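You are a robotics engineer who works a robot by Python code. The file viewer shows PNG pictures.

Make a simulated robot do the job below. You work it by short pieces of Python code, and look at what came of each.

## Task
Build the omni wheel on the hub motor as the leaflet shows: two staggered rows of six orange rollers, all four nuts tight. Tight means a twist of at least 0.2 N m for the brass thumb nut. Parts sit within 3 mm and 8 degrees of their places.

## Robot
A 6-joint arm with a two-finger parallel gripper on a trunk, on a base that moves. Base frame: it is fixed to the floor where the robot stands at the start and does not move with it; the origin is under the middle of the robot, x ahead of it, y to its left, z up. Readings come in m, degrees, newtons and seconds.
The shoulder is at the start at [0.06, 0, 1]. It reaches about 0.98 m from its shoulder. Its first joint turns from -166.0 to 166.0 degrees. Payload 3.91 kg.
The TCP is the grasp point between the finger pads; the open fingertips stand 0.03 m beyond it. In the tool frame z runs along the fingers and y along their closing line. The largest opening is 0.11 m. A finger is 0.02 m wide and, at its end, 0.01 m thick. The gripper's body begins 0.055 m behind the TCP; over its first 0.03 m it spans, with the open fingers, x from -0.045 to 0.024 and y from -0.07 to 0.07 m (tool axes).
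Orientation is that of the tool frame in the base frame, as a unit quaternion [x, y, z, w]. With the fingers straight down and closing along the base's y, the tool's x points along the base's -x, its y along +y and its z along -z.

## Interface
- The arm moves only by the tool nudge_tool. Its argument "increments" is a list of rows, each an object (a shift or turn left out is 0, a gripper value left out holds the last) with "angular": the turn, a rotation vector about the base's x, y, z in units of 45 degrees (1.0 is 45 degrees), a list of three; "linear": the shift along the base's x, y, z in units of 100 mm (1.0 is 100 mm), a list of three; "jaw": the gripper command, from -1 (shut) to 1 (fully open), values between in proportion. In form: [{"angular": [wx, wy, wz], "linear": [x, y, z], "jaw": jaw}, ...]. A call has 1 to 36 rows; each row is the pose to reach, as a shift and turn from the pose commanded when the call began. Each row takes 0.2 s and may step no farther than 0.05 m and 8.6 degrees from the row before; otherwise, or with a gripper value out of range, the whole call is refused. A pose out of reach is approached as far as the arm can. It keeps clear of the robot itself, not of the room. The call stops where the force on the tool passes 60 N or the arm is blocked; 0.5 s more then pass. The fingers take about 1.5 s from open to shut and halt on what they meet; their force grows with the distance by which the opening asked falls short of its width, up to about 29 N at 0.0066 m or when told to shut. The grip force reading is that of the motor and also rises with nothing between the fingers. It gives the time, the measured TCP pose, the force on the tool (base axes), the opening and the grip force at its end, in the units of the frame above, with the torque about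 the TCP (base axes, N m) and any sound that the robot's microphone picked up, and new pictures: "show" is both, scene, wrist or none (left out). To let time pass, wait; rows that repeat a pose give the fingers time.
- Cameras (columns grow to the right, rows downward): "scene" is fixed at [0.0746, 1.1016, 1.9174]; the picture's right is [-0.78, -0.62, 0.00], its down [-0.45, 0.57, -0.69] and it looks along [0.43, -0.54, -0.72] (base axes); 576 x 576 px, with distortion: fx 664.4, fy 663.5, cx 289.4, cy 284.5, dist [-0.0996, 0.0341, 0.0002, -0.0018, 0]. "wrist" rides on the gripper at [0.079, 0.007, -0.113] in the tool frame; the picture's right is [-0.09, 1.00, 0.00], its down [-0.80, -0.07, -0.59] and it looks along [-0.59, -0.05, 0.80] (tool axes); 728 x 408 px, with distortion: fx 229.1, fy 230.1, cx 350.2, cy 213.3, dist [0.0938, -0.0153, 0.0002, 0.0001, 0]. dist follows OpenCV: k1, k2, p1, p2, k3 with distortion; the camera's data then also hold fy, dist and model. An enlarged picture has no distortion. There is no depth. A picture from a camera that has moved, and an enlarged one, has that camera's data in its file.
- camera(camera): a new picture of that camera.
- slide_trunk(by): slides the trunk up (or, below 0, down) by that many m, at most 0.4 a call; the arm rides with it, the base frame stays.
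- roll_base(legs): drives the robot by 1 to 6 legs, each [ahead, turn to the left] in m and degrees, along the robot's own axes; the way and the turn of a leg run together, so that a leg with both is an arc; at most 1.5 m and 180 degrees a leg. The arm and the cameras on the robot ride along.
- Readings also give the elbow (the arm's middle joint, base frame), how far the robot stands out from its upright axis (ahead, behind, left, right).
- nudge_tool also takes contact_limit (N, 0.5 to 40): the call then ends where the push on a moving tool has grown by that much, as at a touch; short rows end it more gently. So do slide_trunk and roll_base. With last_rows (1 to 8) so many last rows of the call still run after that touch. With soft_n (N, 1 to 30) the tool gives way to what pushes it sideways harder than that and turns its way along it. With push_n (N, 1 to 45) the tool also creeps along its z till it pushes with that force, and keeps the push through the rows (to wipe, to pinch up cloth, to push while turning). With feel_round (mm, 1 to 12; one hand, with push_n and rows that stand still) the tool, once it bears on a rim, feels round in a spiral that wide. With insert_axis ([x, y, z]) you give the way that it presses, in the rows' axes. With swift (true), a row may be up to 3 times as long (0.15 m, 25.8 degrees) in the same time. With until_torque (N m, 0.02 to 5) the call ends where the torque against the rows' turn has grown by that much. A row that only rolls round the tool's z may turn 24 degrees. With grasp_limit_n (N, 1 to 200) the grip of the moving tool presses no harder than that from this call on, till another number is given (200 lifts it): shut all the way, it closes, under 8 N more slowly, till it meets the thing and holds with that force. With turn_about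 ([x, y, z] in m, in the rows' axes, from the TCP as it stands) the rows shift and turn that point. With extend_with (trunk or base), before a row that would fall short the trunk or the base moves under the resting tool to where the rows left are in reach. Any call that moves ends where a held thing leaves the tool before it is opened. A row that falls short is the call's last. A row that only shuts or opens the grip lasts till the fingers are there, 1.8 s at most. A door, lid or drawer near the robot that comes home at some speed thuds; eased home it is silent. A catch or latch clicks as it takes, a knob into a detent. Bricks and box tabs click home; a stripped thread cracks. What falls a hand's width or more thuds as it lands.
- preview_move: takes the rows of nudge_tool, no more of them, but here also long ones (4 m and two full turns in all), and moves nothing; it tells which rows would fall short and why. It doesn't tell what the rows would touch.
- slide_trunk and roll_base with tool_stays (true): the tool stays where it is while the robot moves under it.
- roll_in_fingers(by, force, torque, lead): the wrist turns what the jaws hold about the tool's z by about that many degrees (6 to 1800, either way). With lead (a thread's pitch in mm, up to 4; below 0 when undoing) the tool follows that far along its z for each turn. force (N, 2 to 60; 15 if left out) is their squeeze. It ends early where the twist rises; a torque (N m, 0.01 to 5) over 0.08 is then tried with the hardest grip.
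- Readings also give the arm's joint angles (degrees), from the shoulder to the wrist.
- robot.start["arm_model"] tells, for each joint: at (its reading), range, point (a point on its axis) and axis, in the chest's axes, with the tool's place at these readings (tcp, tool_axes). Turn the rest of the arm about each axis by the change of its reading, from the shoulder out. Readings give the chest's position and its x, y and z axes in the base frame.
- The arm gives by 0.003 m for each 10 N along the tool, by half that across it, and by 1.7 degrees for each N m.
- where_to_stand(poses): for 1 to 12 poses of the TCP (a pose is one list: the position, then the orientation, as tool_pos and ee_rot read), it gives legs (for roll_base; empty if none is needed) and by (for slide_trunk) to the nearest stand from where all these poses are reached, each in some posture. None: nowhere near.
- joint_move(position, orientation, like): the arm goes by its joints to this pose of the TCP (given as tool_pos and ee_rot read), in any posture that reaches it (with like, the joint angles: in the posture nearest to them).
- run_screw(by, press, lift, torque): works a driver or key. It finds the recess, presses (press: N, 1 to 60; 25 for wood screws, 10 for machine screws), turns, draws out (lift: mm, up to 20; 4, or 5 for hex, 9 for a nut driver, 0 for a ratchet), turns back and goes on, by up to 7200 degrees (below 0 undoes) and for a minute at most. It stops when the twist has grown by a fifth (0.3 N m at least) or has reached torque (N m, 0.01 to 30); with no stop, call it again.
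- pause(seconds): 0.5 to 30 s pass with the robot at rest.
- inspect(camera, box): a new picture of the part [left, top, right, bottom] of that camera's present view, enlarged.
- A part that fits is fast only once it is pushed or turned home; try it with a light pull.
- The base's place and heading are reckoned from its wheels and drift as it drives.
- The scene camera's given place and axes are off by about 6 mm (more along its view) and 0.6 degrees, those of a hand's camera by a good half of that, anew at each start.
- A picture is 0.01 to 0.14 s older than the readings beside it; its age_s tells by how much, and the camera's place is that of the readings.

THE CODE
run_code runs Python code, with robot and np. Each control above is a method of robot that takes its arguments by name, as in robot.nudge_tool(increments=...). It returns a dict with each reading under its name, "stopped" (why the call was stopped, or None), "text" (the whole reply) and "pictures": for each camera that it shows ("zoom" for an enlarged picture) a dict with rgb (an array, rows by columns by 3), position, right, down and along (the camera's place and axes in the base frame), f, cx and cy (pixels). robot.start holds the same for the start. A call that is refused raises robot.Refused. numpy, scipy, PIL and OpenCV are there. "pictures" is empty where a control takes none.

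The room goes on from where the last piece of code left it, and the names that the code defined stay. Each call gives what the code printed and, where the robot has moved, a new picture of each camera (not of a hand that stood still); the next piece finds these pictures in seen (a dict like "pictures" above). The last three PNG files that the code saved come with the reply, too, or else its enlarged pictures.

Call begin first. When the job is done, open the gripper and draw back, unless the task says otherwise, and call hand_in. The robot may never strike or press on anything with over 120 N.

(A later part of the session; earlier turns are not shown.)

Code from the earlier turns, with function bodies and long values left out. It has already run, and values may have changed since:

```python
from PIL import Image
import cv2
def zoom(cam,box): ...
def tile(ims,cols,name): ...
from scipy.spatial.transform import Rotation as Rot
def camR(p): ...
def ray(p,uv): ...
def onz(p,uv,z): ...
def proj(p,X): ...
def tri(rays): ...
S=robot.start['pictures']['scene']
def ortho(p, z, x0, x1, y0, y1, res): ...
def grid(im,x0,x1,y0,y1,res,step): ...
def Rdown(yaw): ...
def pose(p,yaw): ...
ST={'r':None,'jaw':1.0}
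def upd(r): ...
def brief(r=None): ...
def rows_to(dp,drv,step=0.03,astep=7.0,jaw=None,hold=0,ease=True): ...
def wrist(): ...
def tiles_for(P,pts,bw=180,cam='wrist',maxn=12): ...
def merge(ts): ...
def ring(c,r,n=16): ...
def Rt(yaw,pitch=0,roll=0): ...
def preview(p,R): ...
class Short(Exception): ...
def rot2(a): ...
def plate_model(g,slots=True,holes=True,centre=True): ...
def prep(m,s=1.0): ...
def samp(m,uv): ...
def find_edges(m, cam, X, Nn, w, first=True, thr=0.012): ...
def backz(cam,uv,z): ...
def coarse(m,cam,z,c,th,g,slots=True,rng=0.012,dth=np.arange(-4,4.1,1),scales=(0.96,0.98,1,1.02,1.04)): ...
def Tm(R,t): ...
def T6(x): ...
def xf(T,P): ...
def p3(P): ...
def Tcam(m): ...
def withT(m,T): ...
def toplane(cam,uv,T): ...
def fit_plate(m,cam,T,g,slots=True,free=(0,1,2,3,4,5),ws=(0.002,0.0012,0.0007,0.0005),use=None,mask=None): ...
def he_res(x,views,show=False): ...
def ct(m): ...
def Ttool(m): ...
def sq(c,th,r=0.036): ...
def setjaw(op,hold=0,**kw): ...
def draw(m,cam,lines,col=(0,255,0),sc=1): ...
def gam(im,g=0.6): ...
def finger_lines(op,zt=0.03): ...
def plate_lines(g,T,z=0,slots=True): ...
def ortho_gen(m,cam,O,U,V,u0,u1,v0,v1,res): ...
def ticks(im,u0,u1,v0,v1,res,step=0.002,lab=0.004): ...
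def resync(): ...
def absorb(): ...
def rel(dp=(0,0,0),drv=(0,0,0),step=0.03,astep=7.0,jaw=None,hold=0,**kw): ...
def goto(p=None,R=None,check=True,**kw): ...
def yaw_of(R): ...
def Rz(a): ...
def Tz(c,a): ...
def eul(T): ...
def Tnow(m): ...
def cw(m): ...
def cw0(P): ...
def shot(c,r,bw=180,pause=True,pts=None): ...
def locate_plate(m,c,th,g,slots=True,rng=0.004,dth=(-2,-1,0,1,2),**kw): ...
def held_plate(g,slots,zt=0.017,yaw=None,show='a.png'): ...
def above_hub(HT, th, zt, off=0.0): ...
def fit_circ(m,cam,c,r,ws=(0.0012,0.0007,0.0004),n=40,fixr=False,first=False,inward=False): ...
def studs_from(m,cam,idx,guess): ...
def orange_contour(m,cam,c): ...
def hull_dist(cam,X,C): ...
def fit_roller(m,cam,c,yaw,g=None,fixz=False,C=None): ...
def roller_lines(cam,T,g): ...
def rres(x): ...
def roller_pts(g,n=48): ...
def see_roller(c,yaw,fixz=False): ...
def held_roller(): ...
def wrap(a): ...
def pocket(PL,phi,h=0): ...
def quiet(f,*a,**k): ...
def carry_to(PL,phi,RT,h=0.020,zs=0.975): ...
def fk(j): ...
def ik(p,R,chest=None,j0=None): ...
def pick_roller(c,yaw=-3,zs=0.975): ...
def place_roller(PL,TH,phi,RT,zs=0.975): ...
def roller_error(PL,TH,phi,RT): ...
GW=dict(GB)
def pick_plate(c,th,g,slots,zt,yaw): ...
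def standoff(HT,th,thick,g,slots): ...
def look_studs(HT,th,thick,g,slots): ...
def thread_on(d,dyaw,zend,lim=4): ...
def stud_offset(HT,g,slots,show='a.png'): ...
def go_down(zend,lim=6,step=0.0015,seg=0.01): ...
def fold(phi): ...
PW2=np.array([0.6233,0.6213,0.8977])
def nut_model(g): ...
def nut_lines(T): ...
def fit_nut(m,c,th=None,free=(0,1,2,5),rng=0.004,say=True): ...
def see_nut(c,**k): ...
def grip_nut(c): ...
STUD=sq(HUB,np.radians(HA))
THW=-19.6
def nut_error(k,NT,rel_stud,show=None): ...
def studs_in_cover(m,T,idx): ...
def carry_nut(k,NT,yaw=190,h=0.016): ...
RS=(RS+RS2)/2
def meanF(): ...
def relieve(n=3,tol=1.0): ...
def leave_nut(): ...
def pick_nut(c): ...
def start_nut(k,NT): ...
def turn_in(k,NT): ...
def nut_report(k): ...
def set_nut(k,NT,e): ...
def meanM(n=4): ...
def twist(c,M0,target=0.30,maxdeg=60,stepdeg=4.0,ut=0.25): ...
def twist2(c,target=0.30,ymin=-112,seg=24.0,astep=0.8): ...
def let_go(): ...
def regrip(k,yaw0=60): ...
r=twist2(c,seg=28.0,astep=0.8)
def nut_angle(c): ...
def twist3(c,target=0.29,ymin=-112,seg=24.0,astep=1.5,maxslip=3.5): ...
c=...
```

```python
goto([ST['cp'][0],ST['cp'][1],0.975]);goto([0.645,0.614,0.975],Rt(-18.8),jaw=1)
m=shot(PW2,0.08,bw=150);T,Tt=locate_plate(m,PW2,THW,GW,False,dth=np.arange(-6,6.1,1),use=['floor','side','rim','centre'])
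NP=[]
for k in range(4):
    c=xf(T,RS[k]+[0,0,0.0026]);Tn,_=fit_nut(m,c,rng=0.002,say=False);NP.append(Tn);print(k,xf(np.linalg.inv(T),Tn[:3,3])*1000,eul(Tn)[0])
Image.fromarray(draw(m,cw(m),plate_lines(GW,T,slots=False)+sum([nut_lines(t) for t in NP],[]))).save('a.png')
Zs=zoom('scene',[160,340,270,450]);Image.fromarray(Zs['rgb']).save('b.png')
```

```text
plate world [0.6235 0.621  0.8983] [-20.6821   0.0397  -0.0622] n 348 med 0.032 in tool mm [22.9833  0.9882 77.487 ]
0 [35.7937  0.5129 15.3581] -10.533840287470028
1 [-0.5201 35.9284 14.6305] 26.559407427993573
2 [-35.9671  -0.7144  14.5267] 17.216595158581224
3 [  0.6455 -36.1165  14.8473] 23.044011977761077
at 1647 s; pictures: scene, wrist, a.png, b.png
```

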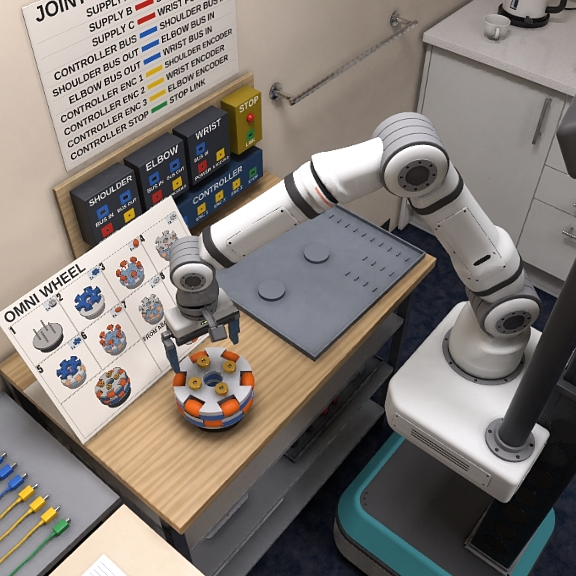

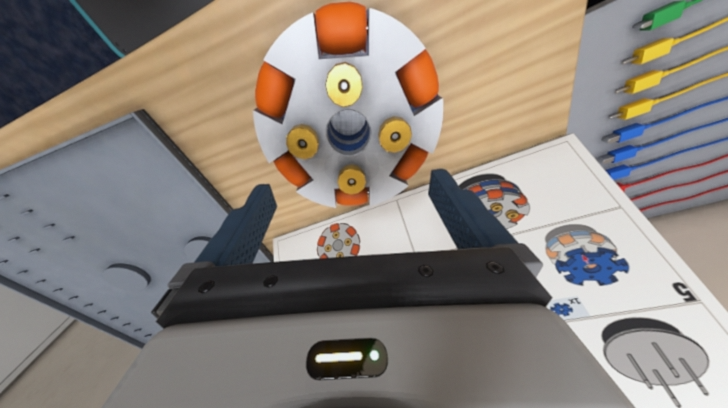

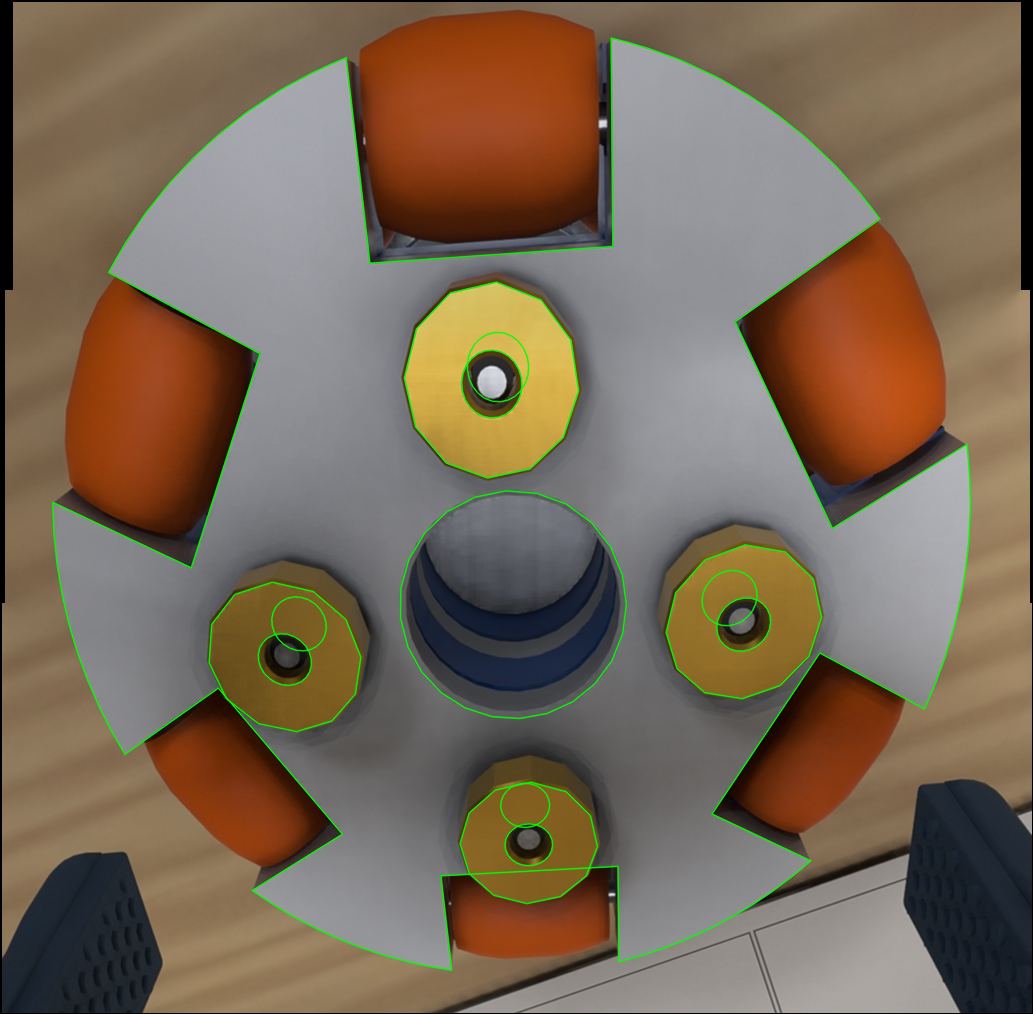

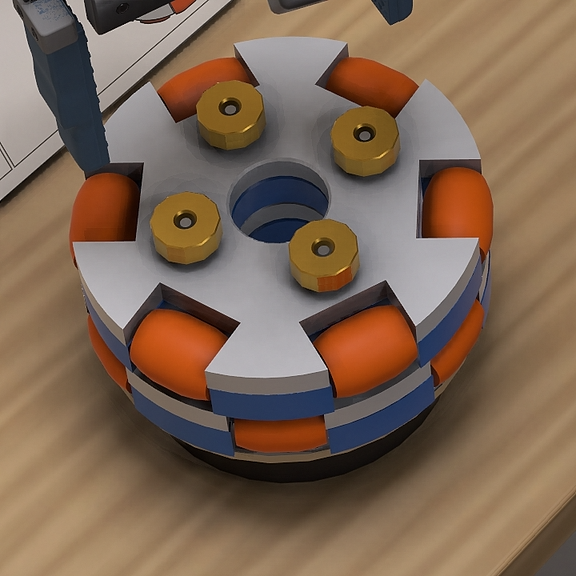

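```python
HA=-19.8;THW=-20.7;HUB=np.array([0.6235,0.6211,0.9102]);STUD=sq(HUB,np.radians(HA))
for k in (3,1,0,2):
    total=0
    for i in range(3):
        c=quiet(regrip,k,60);ok,t=twist3(c,target=0.28,seg=20,astep=1.0);total+=t;let_go()
        print('nut',k,'stopped',ok,'total',round(total,1))
        if ok or total>120: break
Image.fromarray(zoom('scene',[175,340,255,420])['rgb']).save('b.png')
```

```text
rest 0.033 +0.247: yaw 52.7 -> 33.0 slip 2.2 nut total 17.3 Mz end 0.18 [0.6, -0.8, 1.1]  []
rest 0.060 +0.220: yaw 32.6 -> 13.2 slip 2.8 nut total 36.2 Mz end 0.20 [-0.5, -0.6, 0.3]  []
rest 0.093 +0.187: yaw 12.7 -> 9.4 slip 2.9 nut total 39.3 Mz end -0.02 [0.0, 0.0, 0.8] STOP []
nut 3 stopped True total 39.3
rest 0.007 +0.273: yaw 56.8 -> 37.6 slip 2.8 nut total 16.5 Mz end 0.19 [-0.4, -0.4, 0.3]  []
rest 0.073 +0.207: yaw 37.3 -> 25.3 slip 3.9 nut total 27.3 Mz end -0.03 [-0.4, 0.3, 0.4] STOP []
nut 1 stopped True total 27.3
rest 0.003 +0.277: yaw 48.8 -> 47.4 slip 1.9 nut total 0.3 Mz end 0.01 [0.6, -0.8, 0.8] STOP []
nut 0 stopped True total 0.3
rest -0.013 +0.293: yaw 47.1 -> 45.0 slip 1.6 nut total 0.8 Mz end -0.03 [-0.4, -1.0, 1.2] STOP []
nut 2 stopped True total 0.8
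at 1742 s; pictures: scene, wrist, b.png
```

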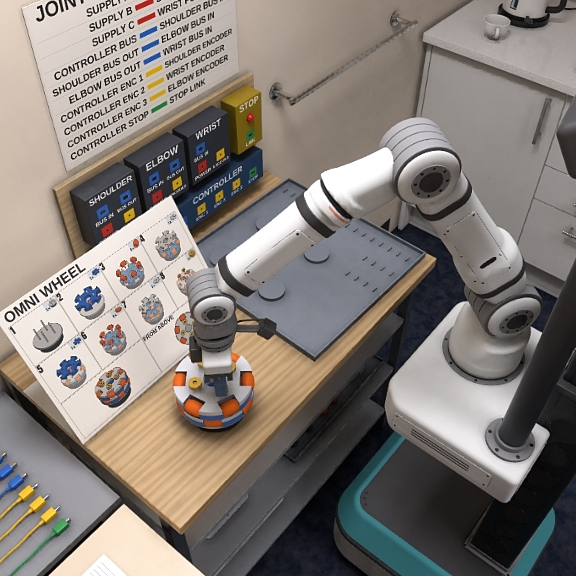

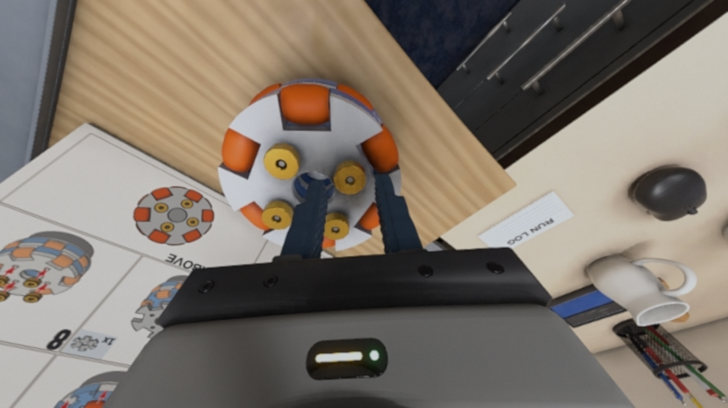

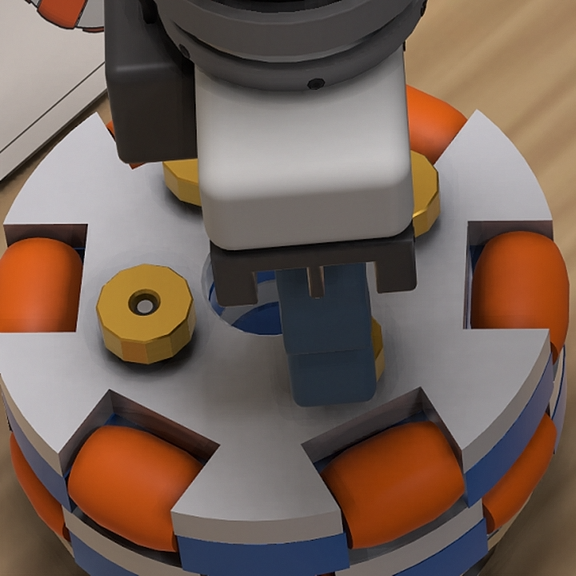

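```python
for k in (3,1,0,2):
    total=0
    for i in range(2):
        c=quiet(regrip,k,60);ok,t=twist3(c,target=0.32,seg=15,astep=1.5,maxslip=4.5);total+=t;let_go()
        print('nut',k,'stopped',ok,'total',round(total,1))
        if ok or total>60: break
Image.fromarray(zoom('scene',[175,340,255,420])['rgb']).save('b.png')
```

```text
rest 0.057 +0.263: yaw 72.0 -> 62.4 slip 3.1 nut total 6.5 Mz end -0.08 [0.3, 0.3, 1.1] STOP []
nut 3 stopped True total 6.5
rest 0.067 +0.253: yaw 59.7 -> 52.3 slip 2.2 nut total 5.1 Mz end -0.04 [-0.3, -0.8, 0.7] STOP []
nut 1 stopped True total 5.1
rest -0.007 +0.327: yaw 48.9 -> 45.9 slip 3.4 nut total 0.1 Mz end -0.04 [-0.2, 0.8, 1.1] STOP []
nut 0 stopped True total 0.1
rest 0.000 +0.320: yaw 46.5 -> 43.7 slip 3.4 nut total -0.0 Mz end -0.01 [-0.8, 0.6, 0.4] STOP []
nut 2 stopped True total -0.0
at 1802 s; pictures: scene, wrist, b.png
```

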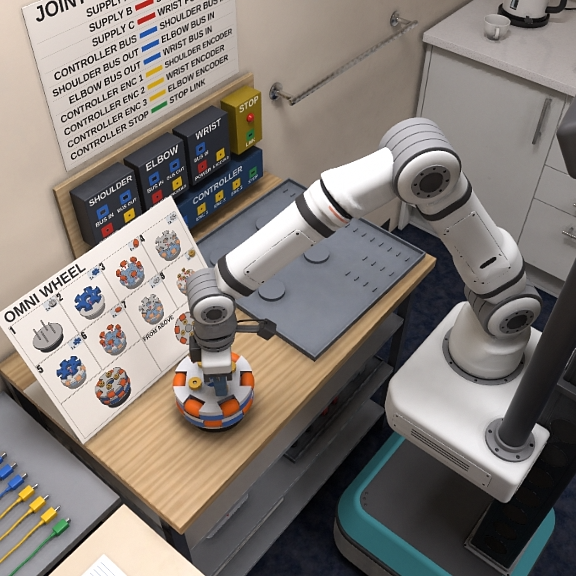

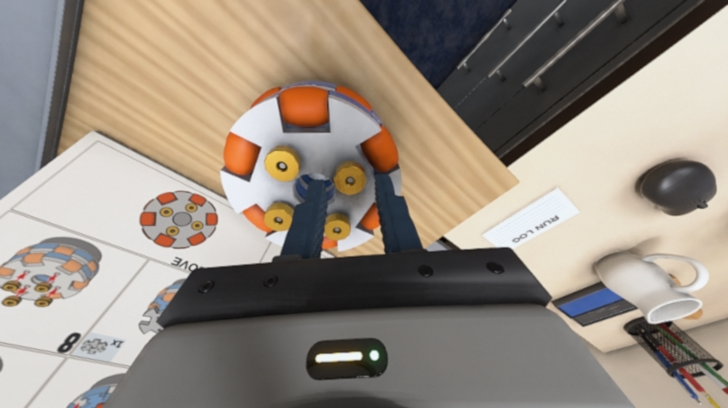

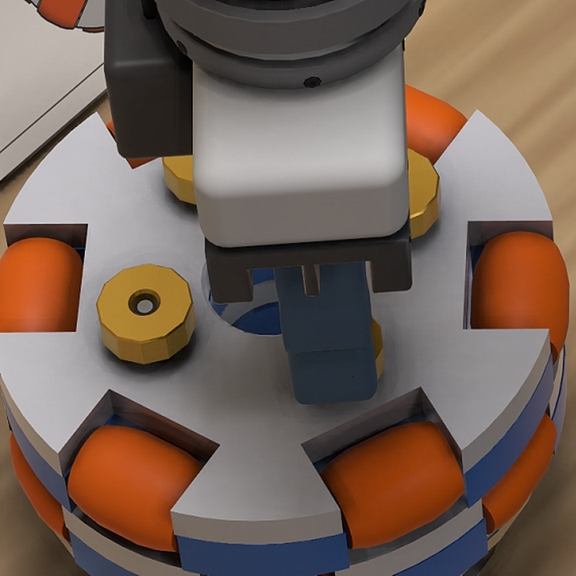

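```python
for k in (3,1):
    total=0
    for i in range(5):
        c=quiet(regrip,k,60);ok,t=twist3(c,target=0.33,seg=15,astep=1.5,maxslip=4.5);total+=t;let_go()
        print('nut',k,'stopped',ok,'turned',round(t,1),'total',round(total,1))
        if (ok and t<1.0) or total>60: break
Image.fromarray(zoom('scene',[175,340,255,420])['rgb']).save('b.png')
```

```text
rest -0.007 +0.337: yaw 65.5 -> 60.9 slip 4.6 nut total -0.3 Mz end -0.08 [0.7, -0.9, 0.1] STOP []
nut 3 stopped True turned -0.3 total -0.3
rest 0.020 +0.310: yaw 54.4 -> 51.1 slip 2.9 nut total 0.5 Mz end -0.04 [-0.3, -1.3, 0.3] STOP []
nut 1 stopped True turned 0.5 total 0.5
at 1833 s; pictures: scene, wrist, b.png
```

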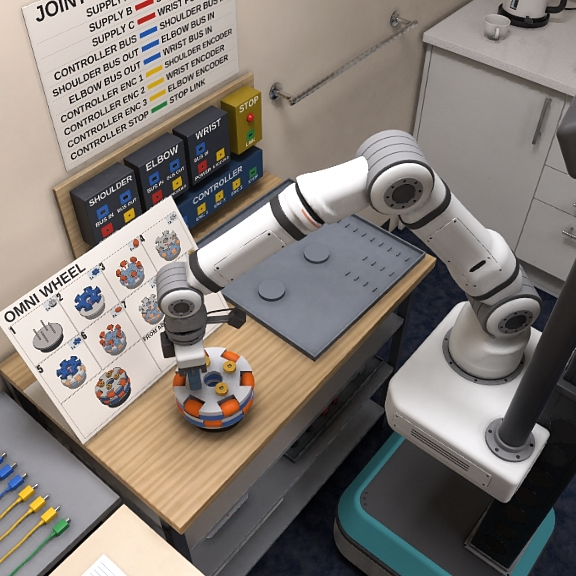

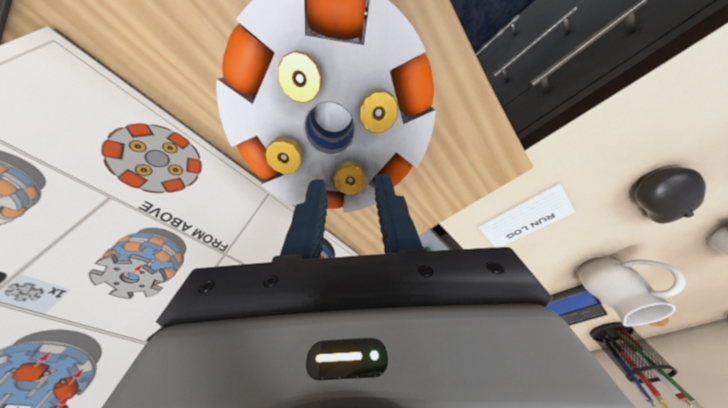

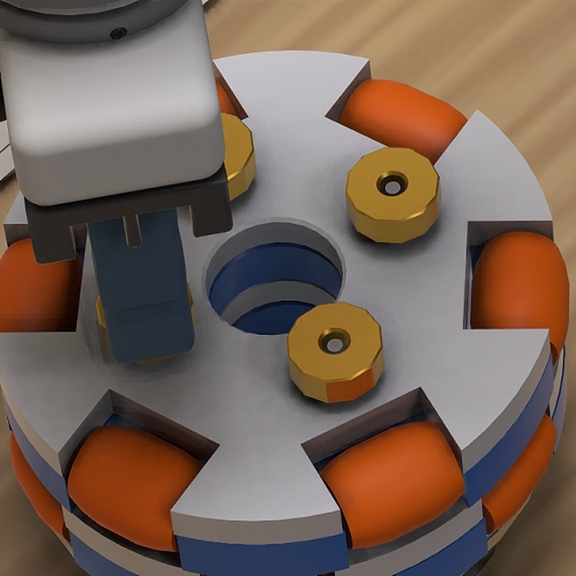

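```python
goto([ST['cp'][0],ST['cp'][1],0.99],jaw=1)
ims=[]
for p,y in (([0.53,0.60,0.975],10),([0.62,0.52,0.975],80),([0.62,0.72,0.975],-80),([0.69,0.60,0.985],165)):
    goto([p[0],p[1],0.99],Rt((y+yaw_of(ST['cR']))/2),step=0.025);goto(p,Rt(y),step=0.02)
    m=shot([0.6235,0.621,0.875],0.085,bw=150);ims.append(cv2.resize(gam(m['rgb'],0.8),None,fx=1.0,fy=1.0))
goto([0.645,0.614,0.99],Rt(70));goto([0.645,0.614,0.975],Rt(-20))
m=shot(PW2,0.08,bw=150);T,Tt=locate_plate(m,PW2,THW,GW,False,dth=np.arange(-3,3.1,1),use=['floor','side','rim','centre'])
for k in range(4):
    c=xf(T,RS[k]+[0,0,0.0026]);Tn,_=fit_nut(m,c,rng=0.002,say=False);print(k,xf(np.linalg.inv(T),Tn[:3,3])*1000)
tile(ims,2,'a.png');Image.fromarray(m['rgb']).save('b.png')
```

```text
plate world [0.6244 0.6217 0.8977] [-20.9213  -0.0375  -0.0136] n 349 med 0.032 in tool mm [22.3065 -0.0002 77.555 ]
0 [35.8939  0.5033 15.1378]
1 [-0.489  35.9365 14.5412]
2 [-35.9553  -0.7169  14.5148]
3 [  0.6742 -36.1476  14.6914]
at 1861 s; pictures: scene, wrist, a.png, b.png
```

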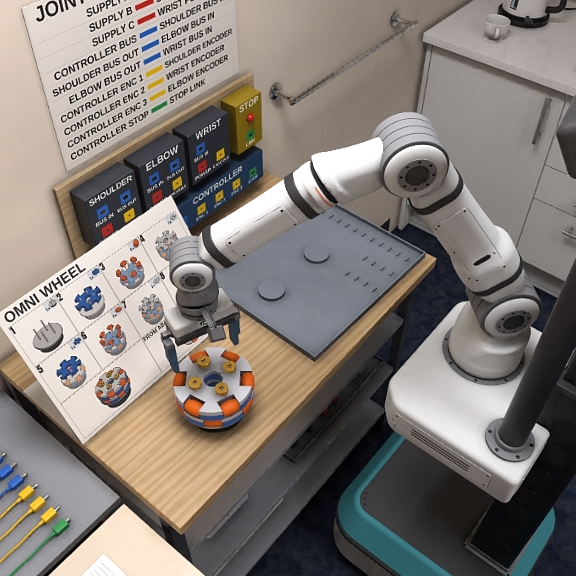

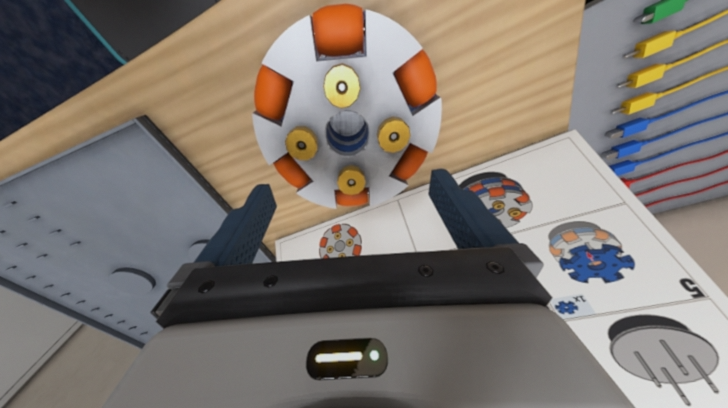

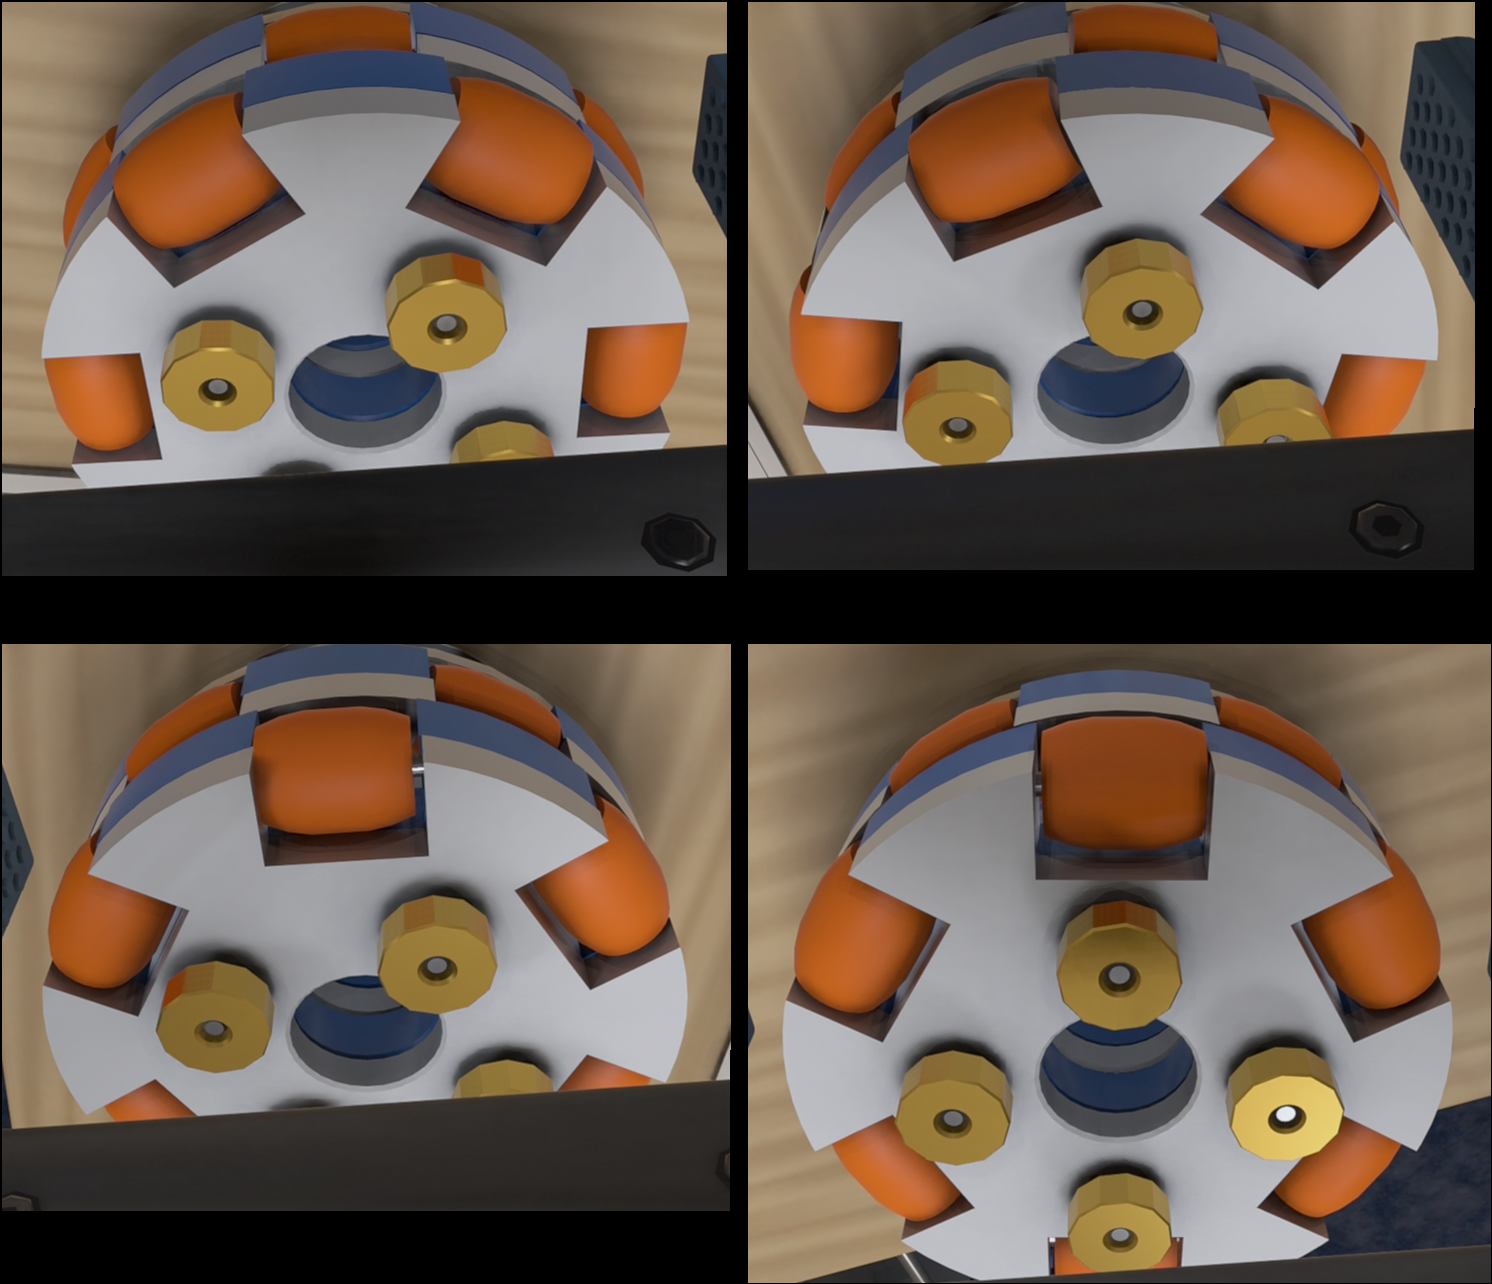

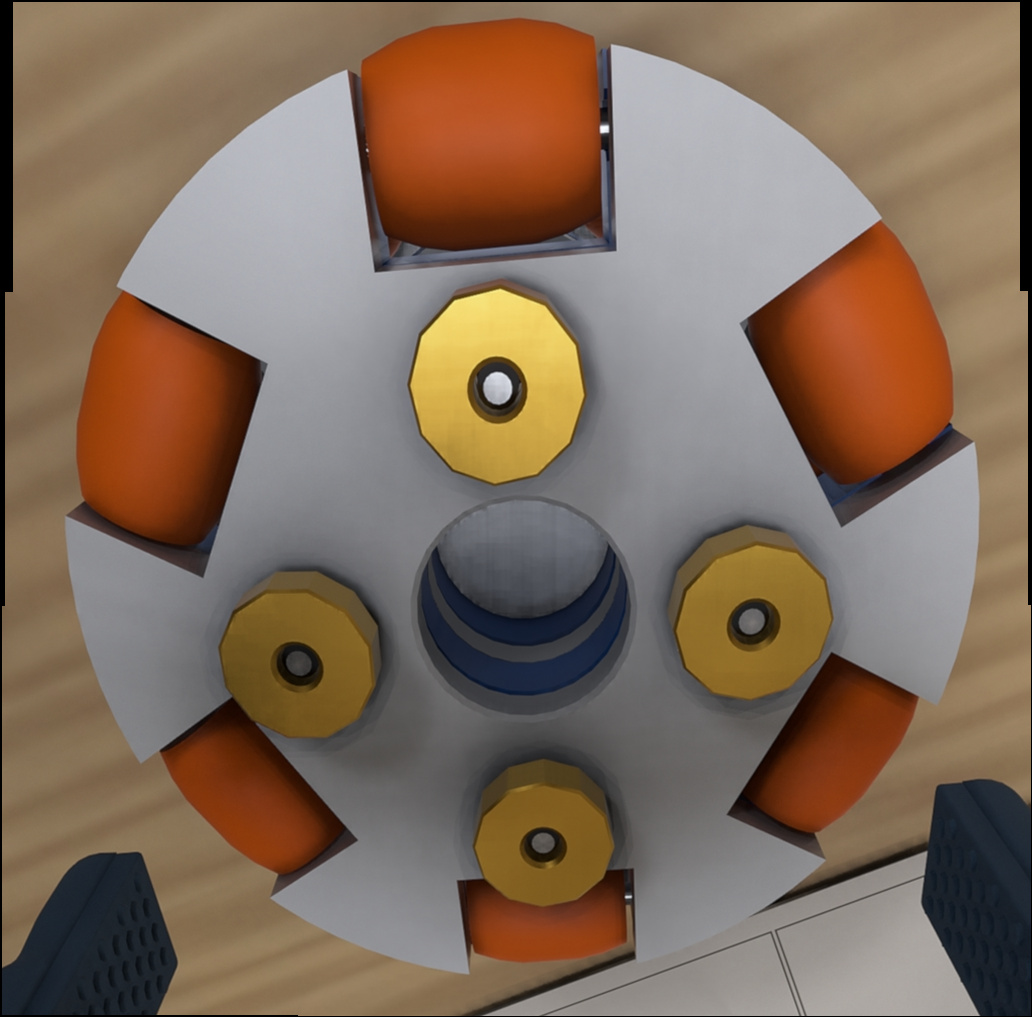

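```python
goto([0.645,0.614,1.08],step=0.025);goto([0.60,0.25,1.15],Rt(0),step=0.035)
upd(robot.pause(seconds=3));brief()
S2=robot.camera(camera='scene')['pictures']['scene']
Zs=zoom('scene',[160,340,270,450])
tile([S['rgb'],S2['rgb'],Zs['rgb']],3,'a.png')
```

```text
t1867.9 p [0.6003, 0.2493, 1.1499] ypr [ 0.11 -0.11  0.11] F [1.2, 0.5, 0.4] M [0.0, -0.01, 0.01] op 0.1097 gf 0.0 j [-6.0, -8.8, 0.0, 116.3, 0.1, 72.5, 4.5]  ['mean force: [0.07, 0.04, 0.09]']
at 1868 s; pictures: scene, wrist, a.png
```

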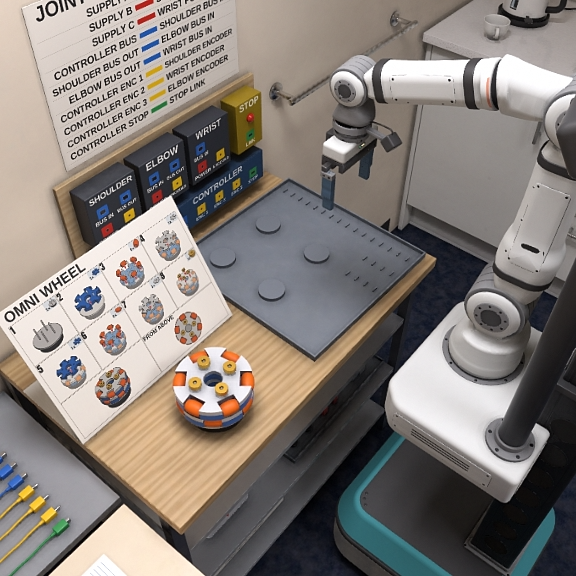

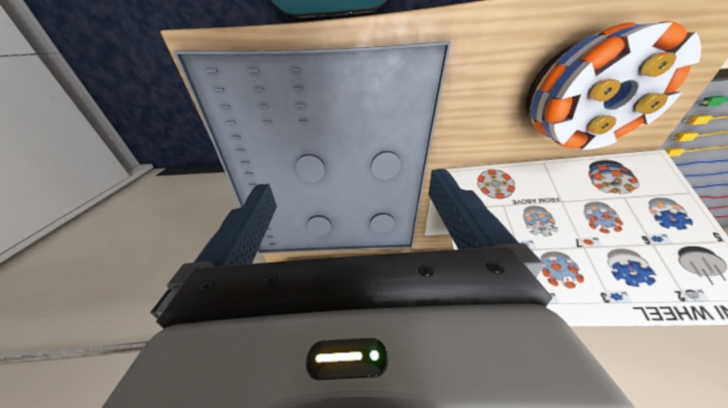

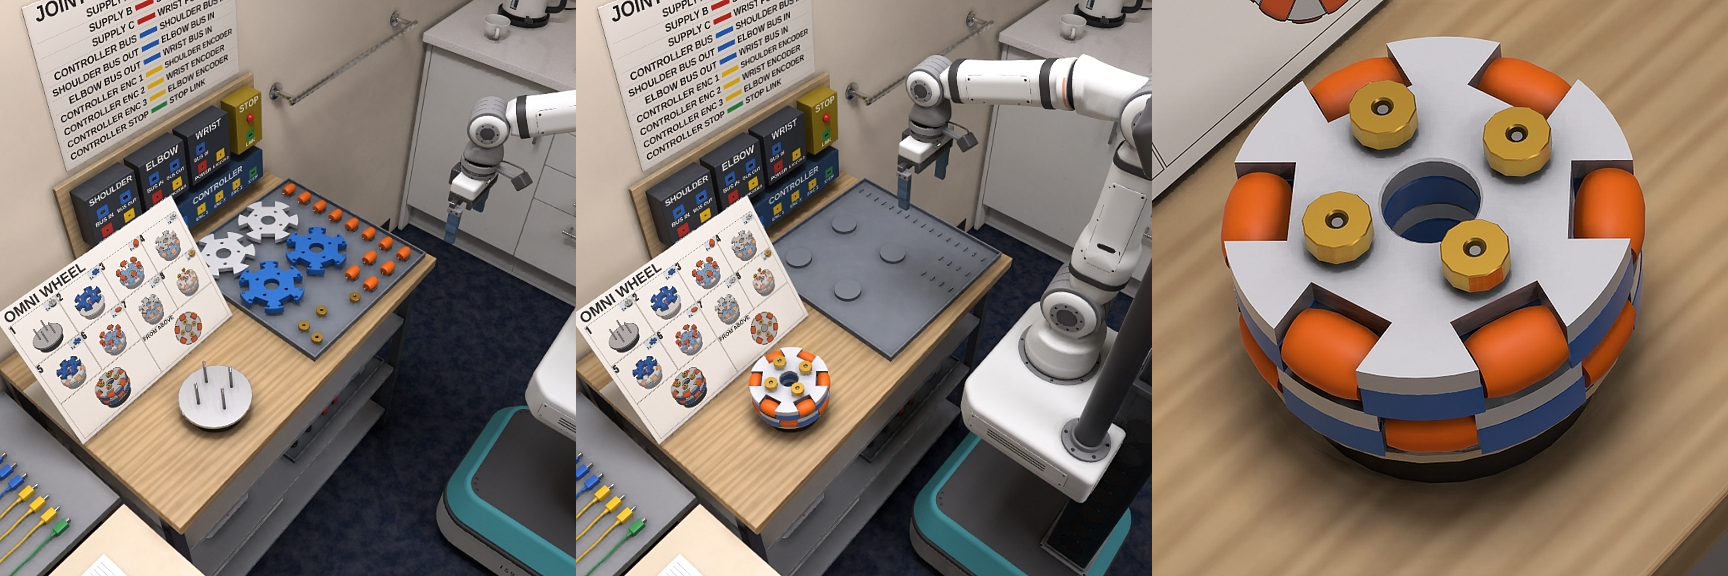

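Request:
hand_in()

```text
Handed in.
```

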